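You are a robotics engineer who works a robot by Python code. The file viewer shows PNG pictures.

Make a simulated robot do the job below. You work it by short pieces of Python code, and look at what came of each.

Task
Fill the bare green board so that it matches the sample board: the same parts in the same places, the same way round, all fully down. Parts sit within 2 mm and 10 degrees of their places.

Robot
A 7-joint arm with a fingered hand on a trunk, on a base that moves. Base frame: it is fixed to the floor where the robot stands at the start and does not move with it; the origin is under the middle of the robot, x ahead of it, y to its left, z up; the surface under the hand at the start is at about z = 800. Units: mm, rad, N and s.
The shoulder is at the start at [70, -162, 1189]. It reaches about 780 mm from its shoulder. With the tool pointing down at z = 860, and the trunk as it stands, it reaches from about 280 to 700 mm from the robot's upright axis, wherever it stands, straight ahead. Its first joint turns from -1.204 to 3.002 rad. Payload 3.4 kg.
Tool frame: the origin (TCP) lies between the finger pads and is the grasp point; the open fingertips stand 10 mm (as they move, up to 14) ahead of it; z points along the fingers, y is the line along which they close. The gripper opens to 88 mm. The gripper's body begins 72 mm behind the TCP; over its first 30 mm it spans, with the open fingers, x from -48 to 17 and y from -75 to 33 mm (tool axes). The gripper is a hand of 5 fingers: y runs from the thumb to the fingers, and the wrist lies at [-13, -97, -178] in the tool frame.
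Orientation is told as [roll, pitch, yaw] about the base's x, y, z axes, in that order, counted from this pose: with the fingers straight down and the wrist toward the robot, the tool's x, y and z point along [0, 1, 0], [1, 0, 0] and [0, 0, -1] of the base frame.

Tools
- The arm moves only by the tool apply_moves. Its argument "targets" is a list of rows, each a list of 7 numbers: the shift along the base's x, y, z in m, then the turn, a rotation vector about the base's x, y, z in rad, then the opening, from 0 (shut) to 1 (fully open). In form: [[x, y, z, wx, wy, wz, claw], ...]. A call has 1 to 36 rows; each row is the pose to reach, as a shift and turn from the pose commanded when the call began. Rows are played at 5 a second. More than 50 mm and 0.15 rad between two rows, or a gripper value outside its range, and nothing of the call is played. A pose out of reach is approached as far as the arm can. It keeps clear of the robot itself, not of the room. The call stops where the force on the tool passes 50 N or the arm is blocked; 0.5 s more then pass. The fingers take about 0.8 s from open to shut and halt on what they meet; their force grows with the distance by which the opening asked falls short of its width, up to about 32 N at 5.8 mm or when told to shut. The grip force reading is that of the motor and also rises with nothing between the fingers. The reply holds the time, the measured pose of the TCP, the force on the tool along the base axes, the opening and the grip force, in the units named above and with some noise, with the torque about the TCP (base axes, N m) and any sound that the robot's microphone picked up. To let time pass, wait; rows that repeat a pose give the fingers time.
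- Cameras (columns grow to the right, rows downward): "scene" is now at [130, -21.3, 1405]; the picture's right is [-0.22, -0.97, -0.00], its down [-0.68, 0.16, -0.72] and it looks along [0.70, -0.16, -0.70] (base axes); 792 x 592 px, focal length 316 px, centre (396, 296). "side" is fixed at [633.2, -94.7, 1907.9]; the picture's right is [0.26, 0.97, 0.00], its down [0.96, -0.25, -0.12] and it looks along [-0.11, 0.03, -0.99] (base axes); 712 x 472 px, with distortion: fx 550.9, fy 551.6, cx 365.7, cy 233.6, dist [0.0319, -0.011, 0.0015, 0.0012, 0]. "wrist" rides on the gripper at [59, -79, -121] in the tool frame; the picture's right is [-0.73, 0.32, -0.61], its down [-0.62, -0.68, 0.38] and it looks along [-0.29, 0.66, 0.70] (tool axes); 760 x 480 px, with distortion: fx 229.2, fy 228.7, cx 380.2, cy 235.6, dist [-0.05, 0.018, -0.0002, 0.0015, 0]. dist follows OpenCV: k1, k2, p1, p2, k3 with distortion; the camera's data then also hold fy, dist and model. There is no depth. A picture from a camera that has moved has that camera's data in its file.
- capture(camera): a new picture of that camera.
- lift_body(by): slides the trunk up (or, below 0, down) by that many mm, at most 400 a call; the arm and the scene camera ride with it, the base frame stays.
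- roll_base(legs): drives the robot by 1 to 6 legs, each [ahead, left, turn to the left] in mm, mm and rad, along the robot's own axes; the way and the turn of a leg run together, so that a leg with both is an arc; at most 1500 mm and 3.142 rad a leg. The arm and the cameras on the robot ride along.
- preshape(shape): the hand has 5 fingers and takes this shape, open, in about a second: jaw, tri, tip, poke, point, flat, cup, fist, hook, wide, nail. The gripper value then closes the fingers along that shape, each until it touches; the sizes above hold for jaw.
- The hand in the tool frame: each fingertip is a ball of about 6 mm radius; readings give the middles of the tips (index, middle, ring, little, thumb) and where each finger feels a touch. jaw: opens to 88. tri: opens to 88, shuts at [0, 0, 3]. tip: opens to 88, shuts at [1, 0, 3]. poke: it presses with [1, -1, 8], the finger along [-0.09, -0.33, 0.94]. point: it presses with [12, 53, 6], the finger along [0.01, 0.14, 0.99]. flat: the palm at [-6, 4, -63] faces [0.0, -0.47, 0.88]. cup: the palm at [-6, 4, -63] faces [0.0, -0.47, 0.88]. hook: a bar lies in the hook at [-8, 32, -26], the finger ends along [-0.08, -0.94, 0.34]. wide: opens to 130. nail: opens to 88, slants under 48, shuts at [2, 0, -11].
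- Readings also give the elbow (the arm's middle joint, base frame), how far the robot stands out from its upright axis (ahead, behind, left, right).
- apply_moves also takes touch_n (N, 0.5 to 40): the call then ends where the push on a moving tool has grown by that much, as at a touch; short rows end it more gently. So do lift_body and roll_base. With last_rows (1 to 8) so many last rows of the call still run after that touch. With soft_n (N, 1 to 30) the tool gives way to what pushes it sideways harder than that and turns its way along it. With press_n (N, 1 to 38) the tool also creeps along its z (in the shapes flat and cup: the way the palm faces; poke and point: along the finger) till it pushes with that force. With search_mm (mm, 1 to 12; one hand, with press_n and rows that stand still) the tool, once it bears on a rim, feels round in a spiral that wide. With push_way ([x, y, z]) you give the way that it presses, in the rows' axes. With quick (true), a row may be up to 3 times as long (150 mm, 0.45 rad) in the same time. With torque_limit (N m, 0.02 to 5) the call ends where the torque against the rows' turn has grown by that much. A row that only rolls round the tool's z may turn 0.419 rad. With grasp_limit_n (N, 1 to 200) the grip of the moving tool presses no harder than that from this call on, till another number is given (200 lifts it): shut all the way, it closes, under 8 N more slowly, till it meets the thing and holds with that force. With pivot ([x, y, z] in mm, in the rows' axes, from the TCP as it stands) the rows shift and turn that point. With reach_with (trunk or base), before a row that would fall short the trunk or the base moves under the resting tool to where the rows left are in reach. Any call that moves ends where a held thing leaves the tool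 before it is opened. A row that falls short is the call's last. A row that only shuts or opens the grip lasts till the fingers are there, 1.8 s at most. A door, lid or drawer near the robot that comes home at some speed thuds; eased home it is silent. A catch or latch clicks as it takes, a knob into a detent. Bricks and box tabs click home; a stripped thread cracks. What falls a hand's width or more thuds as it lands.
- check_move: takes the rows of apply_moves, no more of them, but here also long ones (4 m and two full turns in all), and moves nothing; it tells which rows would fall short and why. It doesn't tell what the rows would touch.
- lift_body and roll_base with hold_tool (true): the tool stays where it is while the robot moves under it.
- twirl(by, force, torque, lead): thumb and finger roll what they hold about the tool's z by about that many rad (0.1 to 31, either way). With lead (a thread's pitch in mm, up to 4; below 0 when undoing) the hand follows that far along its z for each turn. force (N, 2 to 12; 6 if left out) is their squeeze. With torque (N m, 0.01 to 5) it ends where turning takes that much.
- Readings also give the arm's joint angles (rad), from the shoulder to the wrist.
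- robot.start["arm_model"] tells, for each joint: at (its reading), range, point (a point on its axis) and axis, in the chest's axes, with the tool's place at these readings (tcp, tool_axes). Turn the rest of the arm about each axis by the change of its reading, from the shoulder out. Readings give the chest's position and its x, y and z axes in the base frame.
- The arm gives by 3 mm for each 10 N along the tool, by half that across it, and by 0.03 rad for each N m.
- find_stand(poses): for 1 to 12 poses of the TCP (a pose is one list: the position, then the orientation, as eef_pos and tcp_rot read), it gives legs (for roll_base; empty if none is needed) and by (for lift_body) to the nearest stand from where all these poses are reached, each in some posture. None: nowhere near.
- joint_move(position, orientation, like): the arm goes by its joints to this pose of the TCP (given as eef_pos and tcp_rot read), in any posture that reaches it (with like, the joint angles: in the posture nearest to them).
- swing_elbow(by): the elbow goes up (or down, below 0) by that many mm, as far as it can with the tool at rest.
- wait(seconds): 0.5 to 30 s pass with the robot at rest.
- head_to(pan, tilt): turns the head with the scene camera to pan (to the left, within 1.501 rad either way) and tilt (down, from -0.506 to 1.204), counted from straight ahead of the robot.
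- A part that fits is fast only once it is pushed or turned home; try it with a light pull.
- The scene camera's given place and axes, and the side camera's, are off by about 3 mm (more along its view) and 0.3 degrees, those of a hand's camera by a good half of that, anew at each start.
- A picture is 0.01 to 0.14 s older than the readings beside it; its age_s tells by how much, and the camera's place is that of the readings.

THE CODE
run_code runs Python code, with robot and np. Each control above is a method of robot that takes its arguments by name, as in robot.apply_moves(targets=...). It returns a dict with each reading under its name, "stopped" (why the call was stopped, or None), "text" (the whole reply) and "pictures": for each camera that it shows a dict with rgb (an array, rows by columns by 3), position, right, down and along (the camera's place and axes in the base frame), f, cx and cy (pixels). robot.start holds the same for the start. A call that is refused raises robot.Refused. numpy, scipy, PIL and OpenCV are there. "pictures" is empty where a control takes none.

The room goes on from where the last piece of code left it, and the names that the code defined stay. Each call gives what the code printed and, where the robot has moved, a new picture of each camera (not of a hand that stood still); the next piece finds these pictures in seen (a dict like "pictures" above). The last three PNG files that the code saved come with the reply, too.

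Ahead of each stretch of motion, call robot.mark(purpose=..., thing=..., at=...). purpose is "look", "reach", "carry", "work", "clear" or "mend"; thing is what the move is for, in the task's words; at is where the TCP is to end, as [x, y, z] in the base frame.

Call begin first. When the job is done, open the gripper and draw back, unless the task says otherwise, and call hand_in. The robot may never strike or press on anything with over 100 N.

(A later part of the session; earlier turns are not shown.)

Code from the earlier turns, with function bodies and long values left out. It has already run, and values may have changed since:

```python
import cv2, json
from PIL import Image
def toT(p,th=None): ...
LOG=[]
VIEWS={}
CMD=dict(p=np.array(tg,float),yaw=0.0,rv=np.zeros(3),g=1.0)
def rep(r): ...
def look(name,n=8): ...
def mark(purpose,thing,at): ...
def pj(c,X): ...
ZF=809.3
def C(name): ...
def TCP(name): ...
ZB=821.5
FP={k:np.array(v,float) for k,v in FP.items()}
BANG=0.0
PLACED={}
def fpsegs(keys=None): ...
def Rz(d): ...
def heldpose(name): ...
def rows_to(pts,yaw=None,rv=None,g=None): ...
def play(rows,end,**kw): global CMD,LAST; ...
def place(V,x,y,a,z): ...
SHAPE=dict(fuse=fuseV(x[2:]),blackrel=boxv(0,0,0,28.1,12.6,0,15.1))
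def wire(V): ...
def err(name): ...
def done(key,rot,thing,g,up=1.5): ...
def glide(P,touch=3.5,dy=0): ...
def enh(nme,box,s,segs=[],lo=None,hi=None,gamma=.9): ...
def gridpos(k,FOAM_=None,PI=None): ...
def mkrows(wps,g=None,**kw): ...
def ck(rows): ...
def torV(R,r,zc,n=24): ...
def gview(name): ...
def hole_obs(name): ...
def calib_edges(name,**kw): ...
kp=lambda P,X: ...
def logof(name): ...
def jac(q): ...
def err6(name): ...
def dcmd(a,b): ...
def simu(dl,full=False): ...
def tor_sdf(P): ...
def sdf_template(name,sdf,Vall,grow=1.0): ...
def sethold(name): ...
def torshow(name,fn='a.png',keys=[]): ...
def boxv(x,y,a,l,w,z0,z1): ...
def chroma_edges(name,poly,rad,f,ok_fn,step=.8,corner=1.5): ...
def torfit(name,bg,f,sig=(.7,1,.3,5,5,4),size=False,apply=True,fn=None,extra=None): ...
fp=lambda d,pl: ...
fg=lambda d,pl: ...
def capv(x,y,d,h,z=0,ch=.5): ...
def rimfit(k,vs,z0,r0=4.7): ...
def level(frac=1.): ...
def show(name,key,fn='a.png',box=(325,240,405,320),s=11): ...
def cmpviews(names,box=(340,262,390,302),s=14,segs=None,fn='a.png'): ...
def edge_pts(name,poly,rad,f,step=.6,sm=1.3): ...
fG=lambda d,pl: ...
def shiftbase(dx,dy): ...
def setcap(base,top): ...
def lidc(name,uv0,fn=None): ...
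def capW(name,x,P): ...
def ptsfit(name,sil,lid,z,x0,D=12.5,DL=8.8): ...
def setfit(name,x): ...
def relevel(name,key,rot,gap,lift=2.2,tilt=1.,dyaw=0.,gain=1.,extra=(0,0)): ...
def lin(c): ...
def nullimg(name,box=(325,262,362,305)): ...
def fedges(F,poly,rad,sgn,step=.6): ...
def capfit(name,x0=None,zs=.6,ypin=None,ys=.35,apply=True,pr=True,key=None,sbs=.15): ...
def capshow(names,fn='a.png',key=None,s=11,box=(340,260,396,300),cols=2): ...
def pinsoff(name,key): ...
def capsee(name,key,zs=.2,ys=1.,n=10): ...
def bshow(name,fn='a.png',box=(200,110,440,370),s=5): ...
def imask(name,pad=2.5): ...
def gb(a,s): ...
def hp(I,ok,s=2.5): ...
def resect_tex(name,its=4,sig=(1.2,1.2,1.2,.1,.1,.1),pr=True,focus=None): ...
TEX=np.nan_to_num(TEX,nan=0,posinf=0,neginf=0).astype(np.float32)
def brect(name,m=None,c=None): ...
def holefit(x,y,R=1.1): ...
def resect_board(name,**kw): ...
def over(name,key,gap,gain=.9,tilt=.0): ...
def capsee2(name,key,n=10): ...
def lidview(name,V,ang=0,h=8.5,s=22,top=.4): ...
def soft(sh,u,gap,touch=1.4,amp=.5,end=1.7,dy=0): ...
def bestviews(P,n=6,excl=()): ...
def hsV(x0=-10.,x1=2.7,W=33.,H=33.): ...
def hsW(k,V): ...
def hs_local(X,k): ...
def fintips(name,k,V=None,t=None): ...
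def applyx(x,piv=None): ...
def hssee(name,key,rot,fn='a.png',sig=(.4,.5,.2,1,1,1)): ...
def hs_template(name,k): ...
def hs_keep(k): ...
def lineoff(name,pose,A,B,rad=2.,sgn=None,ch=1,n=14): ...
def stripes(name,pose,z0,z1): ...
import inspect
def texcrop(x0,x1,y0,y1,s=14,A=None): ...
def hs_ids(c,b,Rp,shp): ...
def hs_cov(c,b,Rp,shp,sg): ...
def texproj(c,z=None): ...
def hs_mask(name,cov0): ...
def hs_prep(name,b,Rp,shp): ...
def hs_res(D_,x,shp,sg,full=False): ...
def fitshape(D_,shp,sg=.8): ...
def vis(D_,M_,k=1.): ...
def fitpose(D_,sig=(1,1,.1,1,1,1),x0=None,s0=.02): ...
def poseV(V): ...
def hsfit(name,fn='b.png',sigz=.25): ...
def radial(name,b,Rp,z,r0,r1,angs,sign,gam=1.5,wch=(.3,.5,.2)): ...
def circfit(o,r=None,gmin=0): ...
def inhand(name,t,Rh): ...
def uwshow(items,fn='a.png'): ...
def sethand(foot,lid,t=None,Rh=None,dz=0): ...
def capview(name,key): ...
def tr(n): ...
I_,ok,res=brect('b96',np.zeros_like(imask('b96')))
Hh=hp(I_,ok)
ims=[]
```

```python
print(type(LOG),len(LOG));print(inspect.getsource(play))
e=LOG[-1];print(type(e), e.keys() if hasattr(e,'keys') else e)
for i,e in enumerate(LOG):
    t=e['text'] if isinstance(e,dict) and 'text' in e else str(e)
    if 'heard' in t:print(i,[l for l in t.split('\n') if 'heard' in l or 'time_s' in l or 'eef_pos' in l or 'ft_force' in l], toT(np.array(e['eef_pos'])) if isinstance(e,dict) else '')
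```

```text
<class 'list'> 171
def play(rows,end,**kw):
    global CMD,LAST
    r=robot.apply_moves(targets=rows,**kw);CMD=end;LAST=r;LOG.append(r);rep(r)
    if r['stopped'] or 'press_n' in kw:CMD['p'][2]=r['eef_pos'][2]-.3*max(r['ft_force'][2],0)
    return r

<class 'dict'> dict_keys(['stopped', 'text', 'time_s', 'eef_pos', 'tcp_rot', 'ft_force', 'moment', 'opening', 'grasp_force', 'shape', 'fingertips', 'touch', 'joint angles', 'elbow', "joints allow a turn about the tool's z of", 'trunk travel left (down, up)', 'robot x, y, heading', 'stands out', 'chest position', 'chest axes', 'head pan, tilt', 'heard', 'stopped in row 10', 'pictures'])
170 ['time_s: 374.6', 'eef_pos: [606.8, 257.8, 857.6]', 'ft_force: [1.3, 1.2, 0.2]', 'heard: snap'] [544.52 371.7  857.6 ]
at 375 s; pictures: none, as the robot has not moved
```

```python
def lidray(n,key,angs,z=35.1,r0=5.5,r1=10.2):
    b=np.r_[FP[key][:2],ZB];o=radial(n,b,np.eye(3),z,r0,r1,angs,-1);xx,e,o=circfit(o);cam=toT(C(n)['position']);P=b+[xx[0],xx[1],z];d=(cam-P);d=d/d[2]
    return xx,e,d,o
rows=[];ims=[]
for n,angs in(('b95',np.arange(125,416,10)),('b96',np.arange(150,381,10)),('b97',np.arange(150,381,10)),('b98',np.arange(150,381,10))):
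    xx,e,d,o=lidray(n,'BA',angs);print(n,xx,np.median(np.abs(e)).round(2),len(e),'ray',d[:2]);rows.append((xx,d))
    uv=pj(C(n),[np.r_[FP['BA'][:2],ZB+18]])[0].astype(int);V=place(SHAPE['biga'],*FP['BA'][:2],0,ZB)
    ims.append(enh(n,(uv[0]-38,uv[1]-30,uv[0]+38,uv[1]+30),11,wire(V)+[(q,(255,255,0)) for q in fpsegs(['BA'])],lo=5,hi=220,gamma=.75))
A=np.vstack([np.c_[np.eye(2),-d[:2]] for xx,d in rows]);y=np.concatenate([xx[:2] for xx,d in rows]);w=np.repeat([1.7,1,1,1],2);s=np.linalg.lstsq(A*w[:,None],y*w,rcond=None)[0];print('BA lid dx dy dz',s,'res',A@s-y)
# the same triangulation for the cap as it stood on the foam
for k,ns,angs in(('biga',('f19','g19'),np.arange(35,326,10)),('bigb',('f20','g20'),np.arange(215,506,10))):
    for n in ns:
        b=np.r_[gridpos(k),ZF];xx,e,o=circfit(radial(n,b,np.eye(3),35.1,5.5,10.2,angs,-1));d=toT(C(n)['position'])-b-[0,0,35.1];print(k,n,xx,d[:2]/d[2])
Image.fromarray(np.vstack([np.hstack(ims[:2]),np.hstack(ims[2:])])).save('a.png')
```

```text
b95 [-0.37 -0.24  7.63] 0.04 30 ray [ 0.64 -0.45]
b96 [-0.2  -0.33  7.71] 0.06 24 ray [-0.32 -0.74]
b97 [-0.26 -0.36  7.68] 0.05 23 ray [-0.33 -0.76]
b98 [-0.17 -0.29  7.67] 0.08 23 ray [-0.35 -0.8 ]
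BA lid dx dy dz [-0.27 -0.36  0.12] res [ 0.02 -0.06 -0.03  0.06  0.03  0.09 -0.05  0.02]
biga f19 [-0.28 -0.01  7.69] [-0.43 -0.57]
biga g19 [-0.24 -0.13  7.73] [-0.48 -0.66]
bigb f20 [-0.03  0.17  7.72] [0.68 0.  ]
bigb g20 [0.14 0.2  7.64] [ 0.83 -0.01]
at 375 s; pictures: a.png
```

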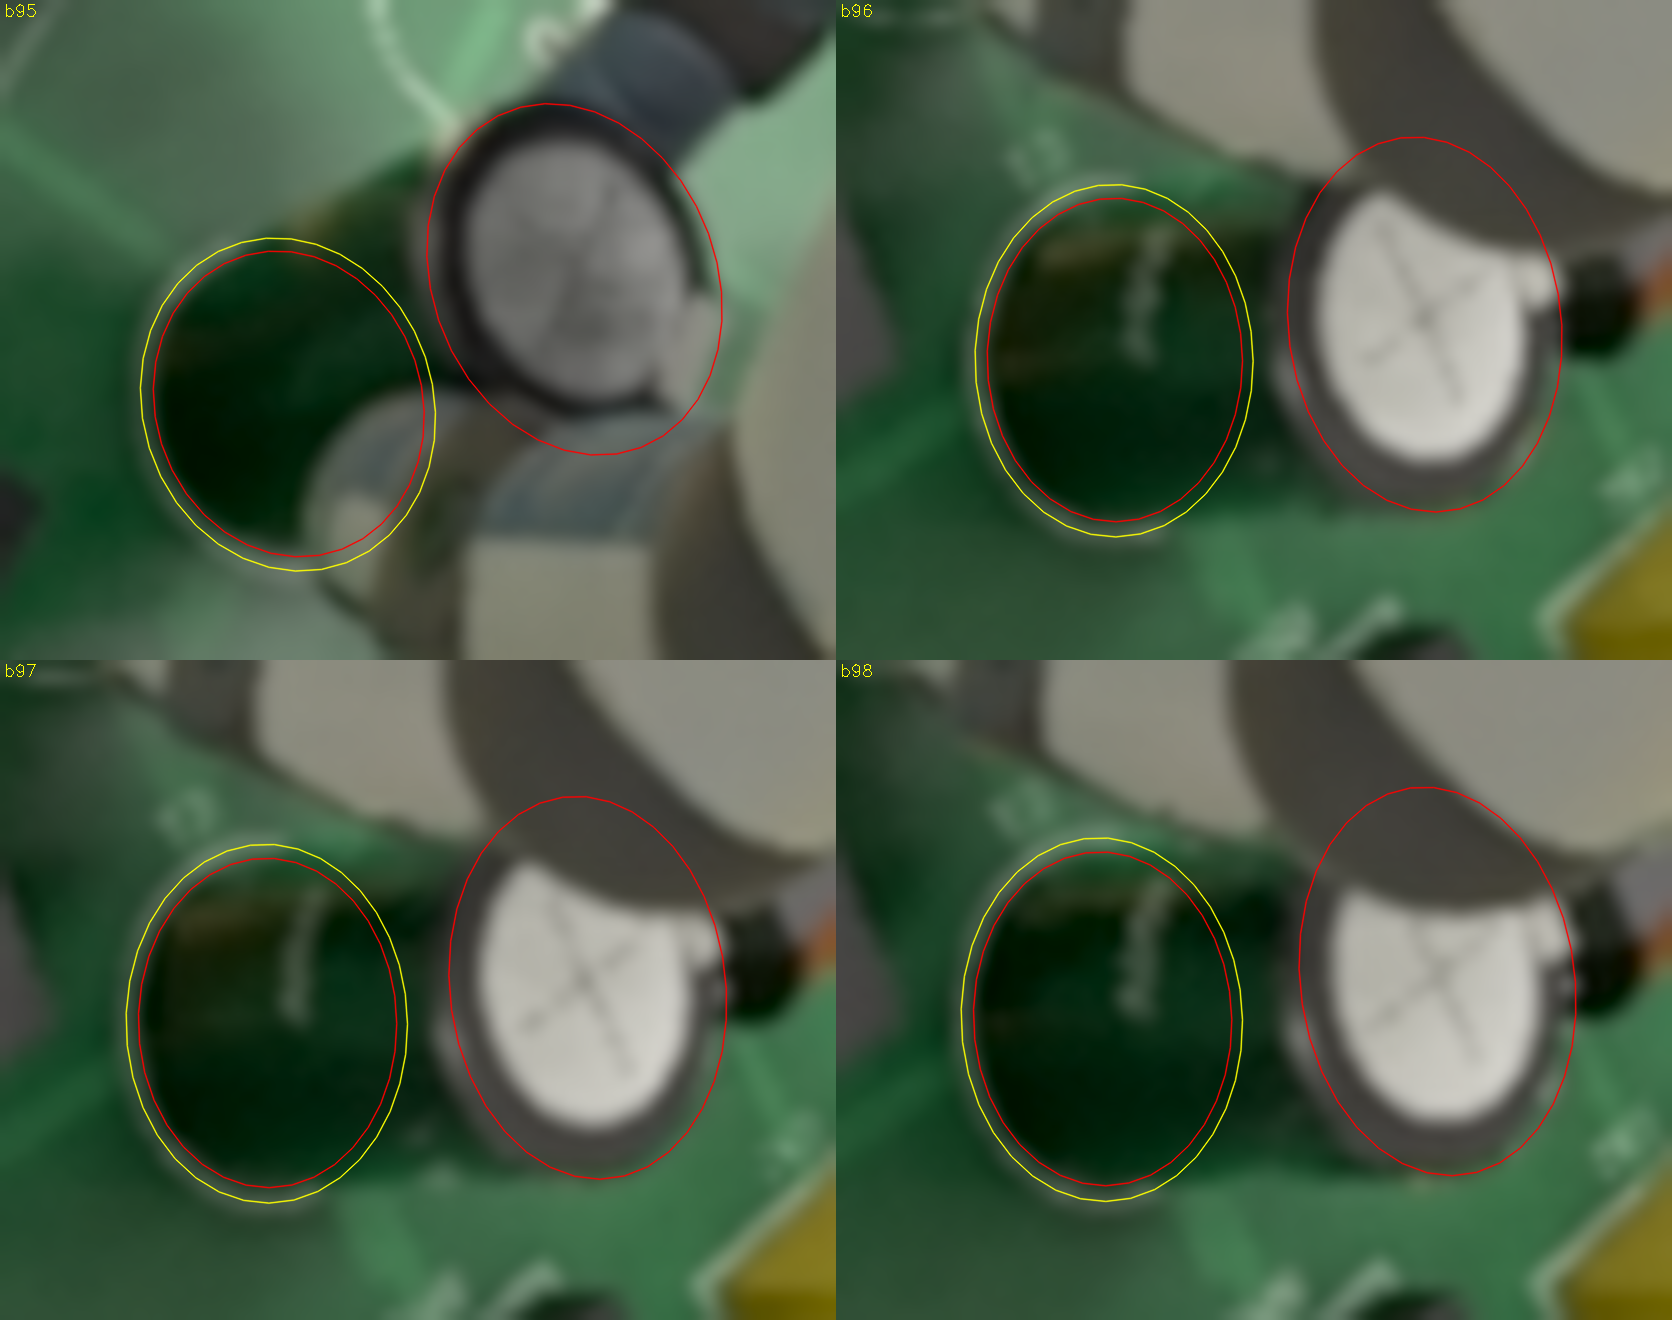

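```python
xx,e,d,o=lidray('b98','BB',np.r_[np.arange(125,271,10),np.arange(345,416,10)]);print('BB',xx,np.median(np.abs(e)),d)
print(LOG[-1]['text'])
s_new=robot.capture(camera='side')['pictures']['side']['rgb'];s_last=seen['side']['rgb']
prev=[e for e in LOG if e['pictures']]
print(len(prev),[list(e['pictures']) for e in prev[-3:]])
Image.fromarray(np.vstack([s_last,s_new])).resize((1068,1416),Image.LANCZOS).save('a.png')
a=np.mean([robot.capture(camera='wrist')['pictures']['wrist']['rgb'] for _ in range(4)],0)
Image.fromarray(np.vstack([np.clip(C('b97')['rgb'],0,255),np.clip(C('b98')['rgb'],0,255),a]).astype(np.uint8)).save('b.png')
```

```text
BB [-0.07  0.03  7.73] 0.08221420303067717 [-0.03 -0.8   1.  ]
time_s: 374.6
eef_pos: [606.8, 257.8, 857.6]
tcp_rot: [0.01, 0.01, 1.982]
ft_force: [1.3, 1.2, 0.2]
moment: [0.03, -0.01, -0.04]
opening: 15.0
grasp_force: 7.3
shape: tip
fingertips: [[0.9, 13.3, 3.6], [-7.8, -2.4, -48.7], [-21.5, -4.5, -55.6], [-30.9, -3.9, -58.7], [0.3, -16.2, 1.3]]
touch: [[1.4, 9.9, 4.0], -, -, -, [0.5, -12.3, 2.3]]
joint angles: [1.199, 0.63, -2.149, 1.716, -1.484, 0.328, 2.307]
elbow: [647.4, -15.2, 1213.4]
joints allow a turn about the tool's z of: [0.0, -3.84]
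trunk travel left (down, up): [-811.0, 129.0]
robot x, y, heading: [261.0, 203.9, 0.3]
stands out: [425.0, 261.0, 261.0, 401.0]
chest position: [262.0, 199.2, 1325.0]
chest axes: [[0.9547, 0.2976, -0.0009], [-0.2976, 0.9547, 0.0014], [0.0012, -0.0011, 1.0]]
head pan, tilt: [-0.649, 1.0]
heard: snap
stopped in row 10: the force on the tool changed by as much as was asked; the commanded pose now lies on the row's line, as far along as the tool got
0 []
at 375 s; pictures: a.png, b.png
```

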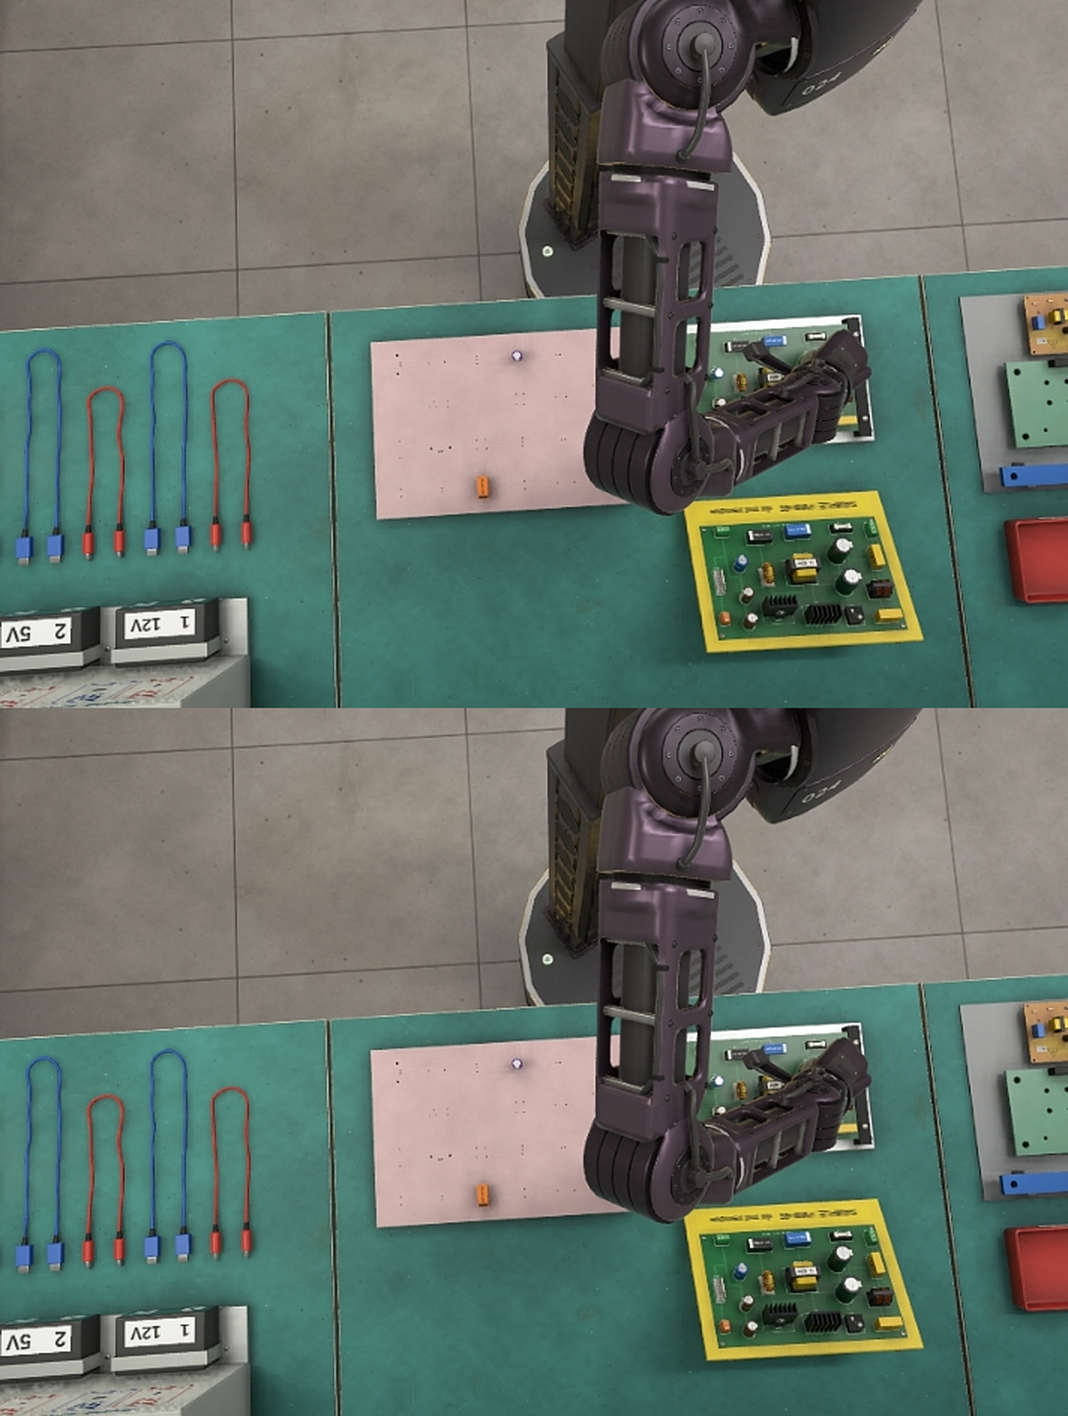

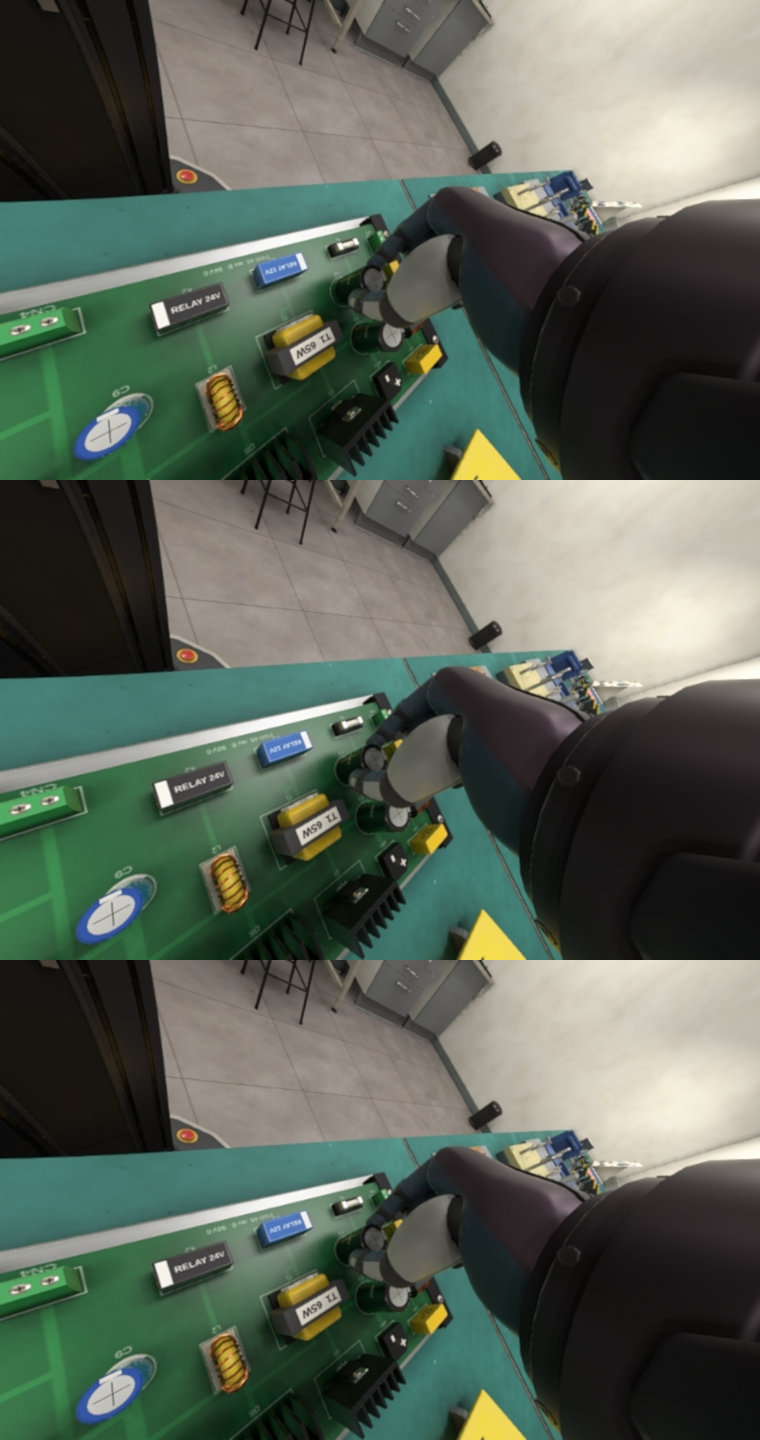

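```python
for i,e in enumerate(LOG):
    p=toT(np.array(e['eef_pos']))
    if p[1]>200 and e['ft_force'][2]>1.0:print(i,e['time_s'],p.round(0),e['ft_force'][2],'stop' if e['stopped'] else '',end=' | ')
print()
r=done('BB',-90,'big capacitor',.36,up=1.0)
a=toT(CMD['p']);mark('reach','big capacitor',(*FP['BA'][:2],867))
rows,end=mkrows([(a[0],a[1],886,CMD['yaw']),(FP['BA'][0]+1.5,FP['BA'][1]-2,886,CMD['yaw'])],blend=9,step=16)
print(len(rows),ck(rows+[rows[-1][:2]+[rows[-1][2]-.024]+rows[-1][3:]]))
```

```text
5 24.0 [515. 329. 841.] 1.1 stop | 7 26.5 [517. 329. 838.] 4.6  | 8 27.2 [519. 328. 836.] 10.5  | 9 28.1 [518. 328. 836.] 3.2  | 13 41.1 [514. 387. 840.] 2.2 stop | 14 43.1 [513. 386. 840.] 2.7 stop | 20 52.2 [513. 388. 837.] 4.1  | 25 65.6 [523. 282. 841.] 1.8 stop | 26 66.4 [521. 282. 842.] 3.3  | 27 68.0 [522. 282. 842.] 2.3 stop | 29 70.9 [523. 282. 838.] 1.6 stop | 30 71.8 [521. 282. 837.] 4.3  | 35 84.3 [510. 238. 842.] 1.5 stop | 36 87.0 [509. 241. 837.] 2.8 stop | 42 101.6 [517. 423. 841.] 2.3 stop | 44 104.9 [518. 424. 837.] 1.9 stop | 51 121.5 [572. 223. 837.] 3.6  | 67 161.8 [621. 373. 836.] 1.4 stop | 74 176.6 [623. 410. 843.] 1.9 stop | 81 194.2 [552. 419. 848.] 1.1 stop | 91 212.9 [594. 412. 849.] 1.8 stop | 93 216.7 [593. 411. 844.] 1.2 stop | 98 227.5 [566. 284. 848.] 1.7  | 100 230.7 [568. 281. 841.] 1.3  | 107 245.1 [565. 324. 854.] 2.7  | 115 259.2 [623. 250. 849.] 1.3 stop | 117 263.0 [623. 250. 845.] 3.0  | 129 286.4 [592. 251. 848.] 1.5 stop | 145 321.8 [620. 334. 857.] 1.6 stop | 153 337.8 [608. 286. 861.] 1.5 stop | 156 342.5 [609. 286. 858.] 2.3  | 163 357.6 [582. 373. 856.] 2.2 stop | 
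t 375.2 stop None eef [544.05 371.   858.1 ] F [-0.65  0.18  0.2 ] M [0.01, 0.03, 0.0] open 19.8 gf 0.0 tips [-0.3, 15.7, 4.6] [0.7, -18.6, 2.2] q [1.203, 0.628, -2.152, 1.721, -1.491, 0.326, 2.318] cz 1325.0
   > joints allow a turn about the tool's z of: [0.0, -3.84]
6 every row is in reach
at 375 s; pictures: scene, wrist, side
```

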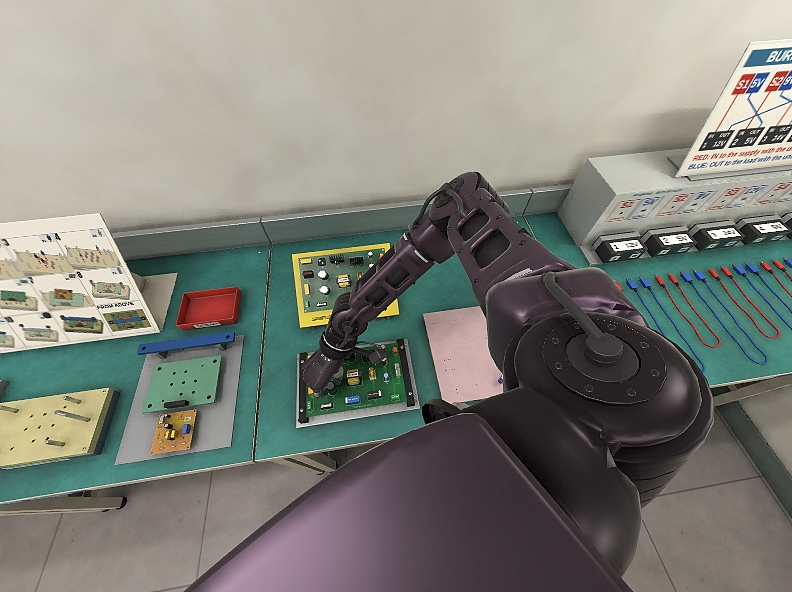

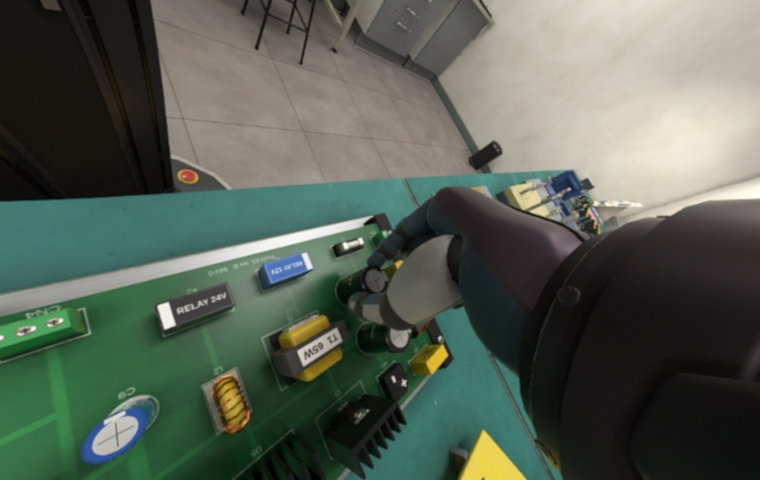

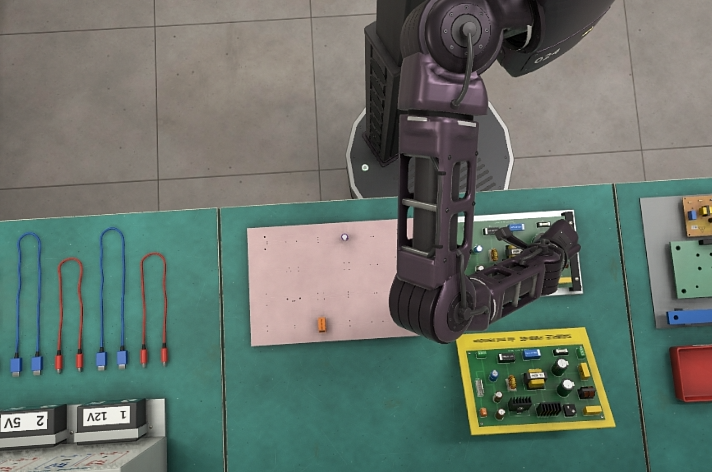

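```python
r=play(rows,end)
r=robot.preshape(shape='poke');LAST=r;LOG.append(r);rep(r)
c=look('b99',8);c['placed']=dict(PLACED);c['held']=None
try:resect_board('b99')
except Exception as e:print('resect',e)
print(err('b99'),LAST['fingertips'])
for key in('BA','BB'):
    xx,e,d,o=lidray('b99',key,np.arange(125,416,10));print(key,xx,np.median(np.abs(e)).round(2),d)
Image.fromarray(enh('b99',(290,230,430,370),7,[(q,(255,255,0)) for q in fpsegs(['BA','BB'])]+wire(PLACED['BA'])+wire(PLACED['BB']),lo=5,hi=220,gamma=.75)).save('a.png')
```

```text
t 377.1 stop None eef [581.88 372.03 886.8 ] F [ 1.14 -0.08 -0.6 ] M [0.02, 0.0, -0.02] open 30.1 gf 0.1 tips [0.8, 21.8, 4.4] [0.3, -22.0, 3.5] q [1.234, 0.693, -2.044, 1.688, -1.3, 0.469, 2.117] cz 1325.0
   > joints allow a turn about the tool's z of: [0.175, -4.538]
t 378.7 stop None eef [581.73 371.79 886.7 ] F [ 0.12 -0.08 -0.5 ] M [-0.02, 0.01, 0.01] open 0.0 gf 0.0 tips [1.2, 3.2, 4.5] [10.0, 0.0, -33.8] q [1.234, 0.693, -2.044, 1.688, -1.3, 0.469, 2.119] cz 1325.0
b99 tcp [584.12 372.72 886.45] [  0.71   0.61 124.86] cmd [586.41 370.37 886.  ] 124.84538666896435
resect too many indices for array: array is 0-dimensional, but 1 were indexed
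[-2.29  2.34  0.45  0.02] [[1.2, 3.2, 4.5], [-7.8, -3.2, -37.6], [-20.9, -5.6, -41.5], [-32.6, -7.7, -46.6], [10.0, 0.0, -33.8]]
BA [ 0.63 -0.18  7.75] 0.06 [-0.02 -0.64  1.  ]
BB [1.05 0.09 7.78] 0.06 [ 0.23 -0.64  1.  ]
at 379 s; pictures: scene, wrist, side, a.png
```

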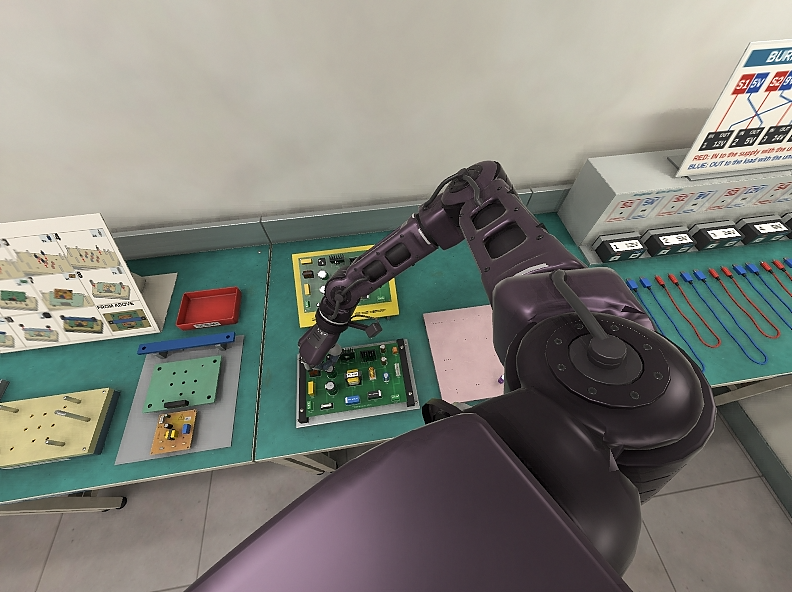

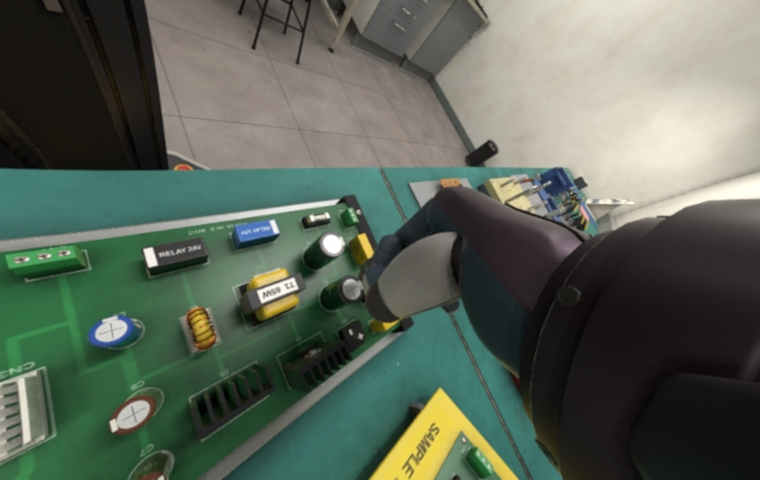

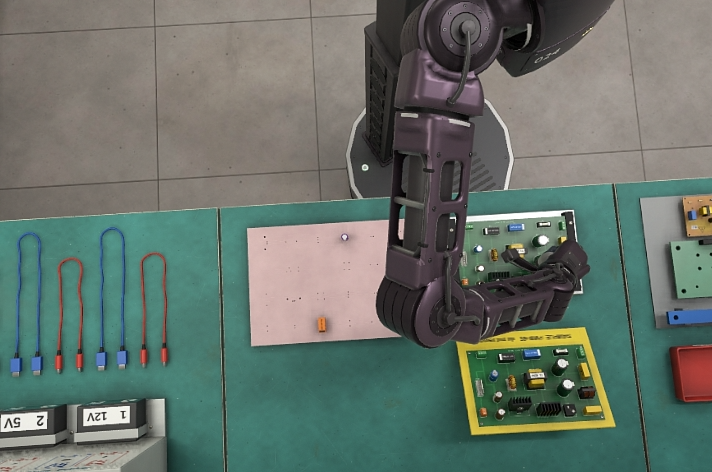

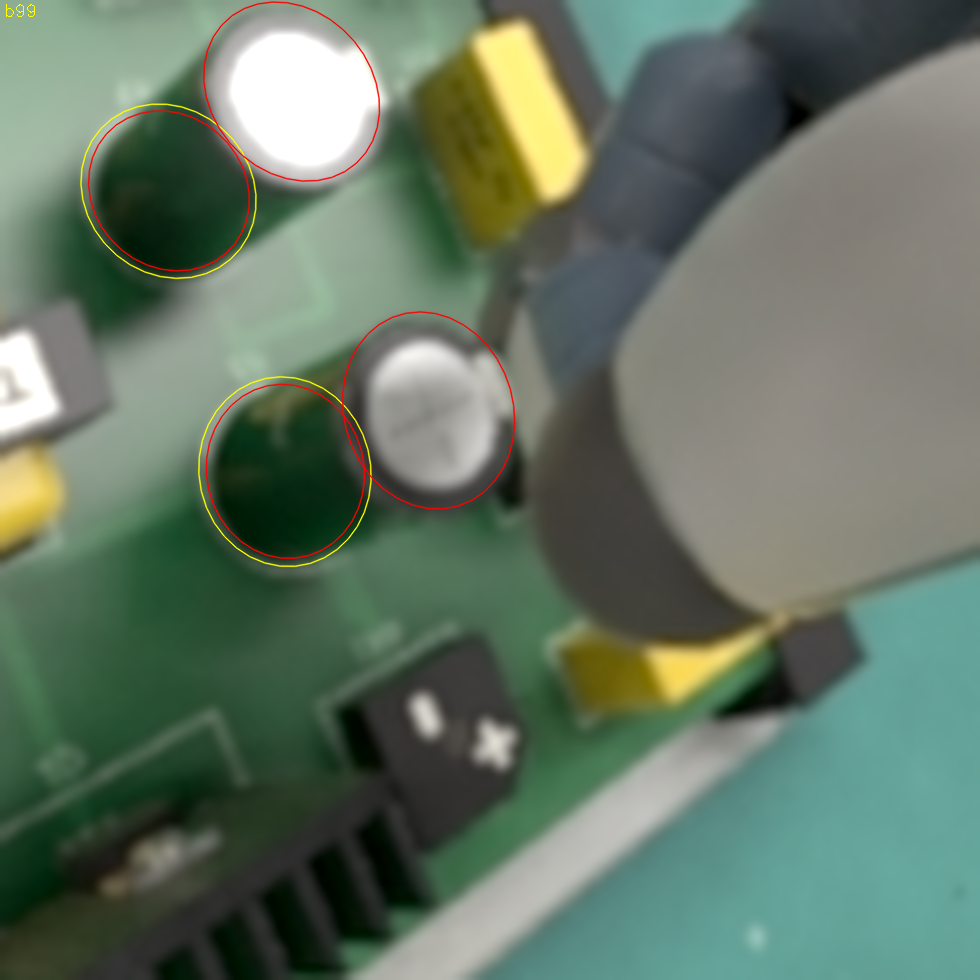

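```python
VIEWS['b99']['held']=PLACED['BB'];resect_board('b99')
for key in('BA','BB'):
    xx,e,d,o=lidray('b99',key,np.arange(125,416,10));print(key,xx,np.median(np.abs(e)).round(2),d)
p,R=TCP('b99');tip=p+R@np.array([1.2,2.5,4.5]);sh=np.r_[FP['BA'][:2]-.3,ZB+35.1+6]-tip;print('tip',tip,'shift',sh)
mark('work','big capacitor',p+sh)
CMD['g']=0.
P_=[[sh[0]*.6,sh[1]*.6,sh[2]*.3],[sh[0],sh[1],sh[2]*.58],[sh[0],sh[1],sh[2]+3]]+[[sh[0],sh[1],sh[2]+z] for z in np.arange(1.5,-8,-1.)]
r=glide(P_,9.)
print(r.get('heard'))
```

```text
b99 tex d [-0.35 -0.82 -0.52 -0.03 -0.   -0.01] n 7684 last step 0.0 tcp [583.22 372.32 886.95]
BA [-0.27 -0.25  7.78] 0.05 [-0.02 -0.64  1.  ]
BB [0.01 0.05 7.81] 0.06 [ 0.23 -0.65  1.  ]
tip [580.79 373.61 882.44] shift [  3.82  -1.54 -17.11]
t 381.4 stop stopped in row 11: the force on the tool changed by as much as was asked; the commanded pose now lies on the row's line, as far along as the tool got eef [588.49 371.11 868.9 ] F [-0.25  0.76  2.3 ] M [0.0, 0.01, 0.04] open 0.0 gf 0.1 tips [1.2, -2.4, 2.3] [5.8, -3.1, -33.6] q [1.173, 0.679, -2.011, 1.613, -1.258, 0.478, 2.032] cz 1325.0
   > touch: [[4.0, 2.5, 7.7], -, -, -, -]
   > joints allow a turn about the tool's z of: [0.175, -4.538]
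   > heard: snap
   > stopped in row 11: the force on the tool changed by as much as was asked; the commanded pose now lies on the row's line, as far along as the tool got
snap
at 381 s; pictures: scene, wrist, side
```

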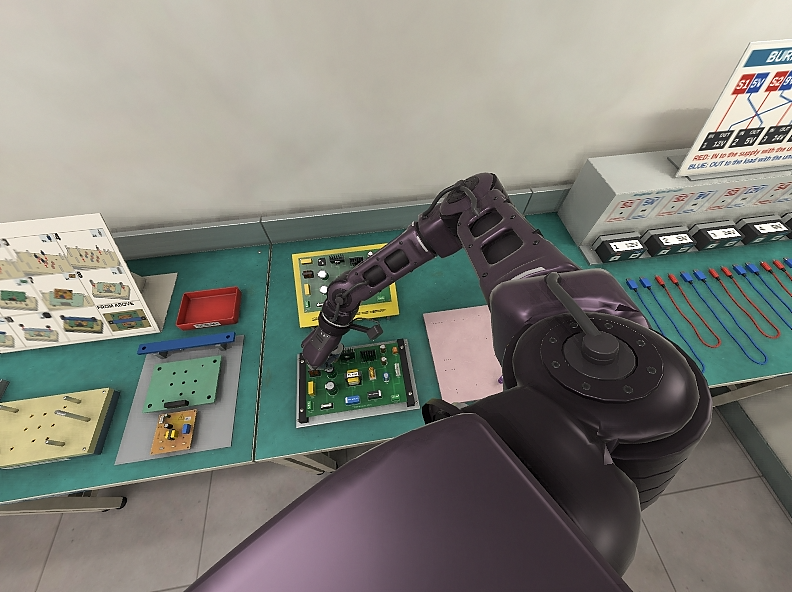

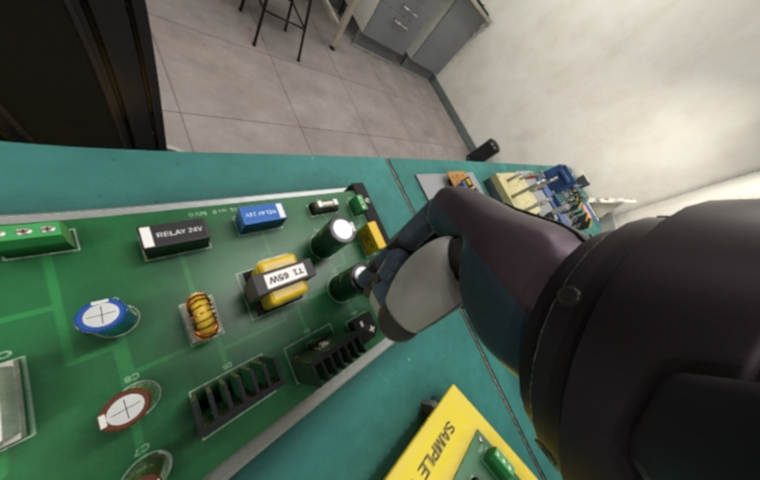

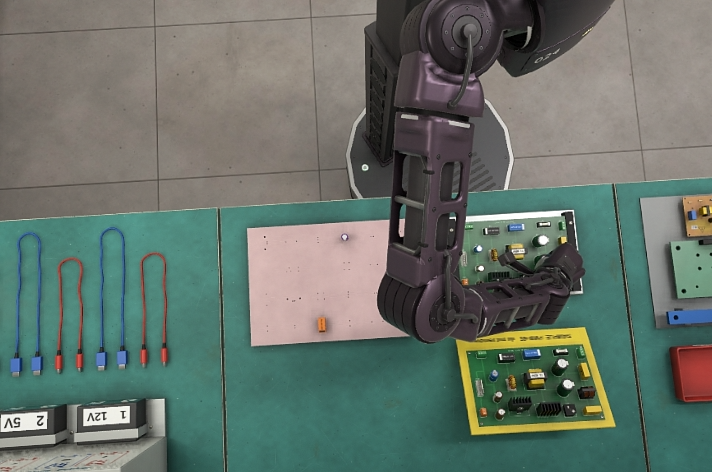

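```python
a=toT(CMD['p']);mark('clear','big capacitor',(a[0],a[1],884))
r=play(*rows_to([a+[0,0,7],np.r_[a[:2],884.]]))
def bview(n):
    c=look(n,8);c['placed']=dict(PLACED);c['held']=PLACED['BB'];resect_board(n);return c
bview('b100');print(err('b100'),LAST['fingertips'])
for n in('b99','b100'):
  for key in('BA','BB'):
    xx,e,d,o=lidray(n,key,np.arange(125,416,10));print(n,key,xx,np.median(np.abs(e)).round(2),d)
uwshow([(n,np.r_[FP[k][:2],ZB],Rz(-90)) for k in('BA','BB') for n in('b99','b100')],'b.png')
ims=[]
for k in('BA','BB'):
  for n in('b99','b100'):
    uv=pj(C(n),[np.r_[FP[k][:2],ZB+18]])[0].astype(int);ims.append(enh(n,(uv[0]-32,uv[1]-26,uv[0]+32,uv[1]+26),13,wire(PLACED[k]),lo=5,hi=200,gamma=.7))
Image.fromarray(np.vstack([np.hstack(ims[:2]),np.hstack(ims[2:])])).save('a.png')
```

```text
t 382.3 stop None eef [587.2  369.93 883.5 ] F [ 0.18 -0.37 -0.1 ] M [0.02, 0.03, -0.01] open 0.0 gf 0.0 tips [1.5, 1.9, 2.7] [5.2, -1.7, -34.2] q [1.215, 0.698, -2.028, 1.665, -1.281, 0.48, 2.082] cz 1325.0
   > joints allow a turn about the tool's z of: [0.175, -4.538]
b100 tcp [587.22 368.53 882.64] [  0.75   0.81 124.9 ] cmd [590.23 368.83 884.  ] 124.84538666896435
b100 tex d [ 0.37 -0.28  1.06 -0.04 -0.09 -0.02] n 7787 last step 0.0 tcp [586.97 369.77 882.36]
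[-3.26  0.93 -1.64  0.03] [[1.5, 1.9, 2.7], [-8.0, -2.8, -38.8], [-21.5, -5.5, -46.2], [-31.5, -6.8, -52.4], [5.2, -1.7, -34.2]]
b99 BA [-0.27 -0.25  7.78] 0.05 [-0.02 -0.64  1.  ]
b99 BB [0.01 0.05 7.81] 0.06 [ 0.23 -0.65  1.  ]
b100 BA [-0.06  0.    7.72] 0.04 [-0.   -0.68  1.  ]
b100 BB [-0.02 -0.06  7.81] 0.06 [ 0.26 -0.68  1.  ]
at 382 s; pictures: scene, wrist, side, b.png, a.png
```

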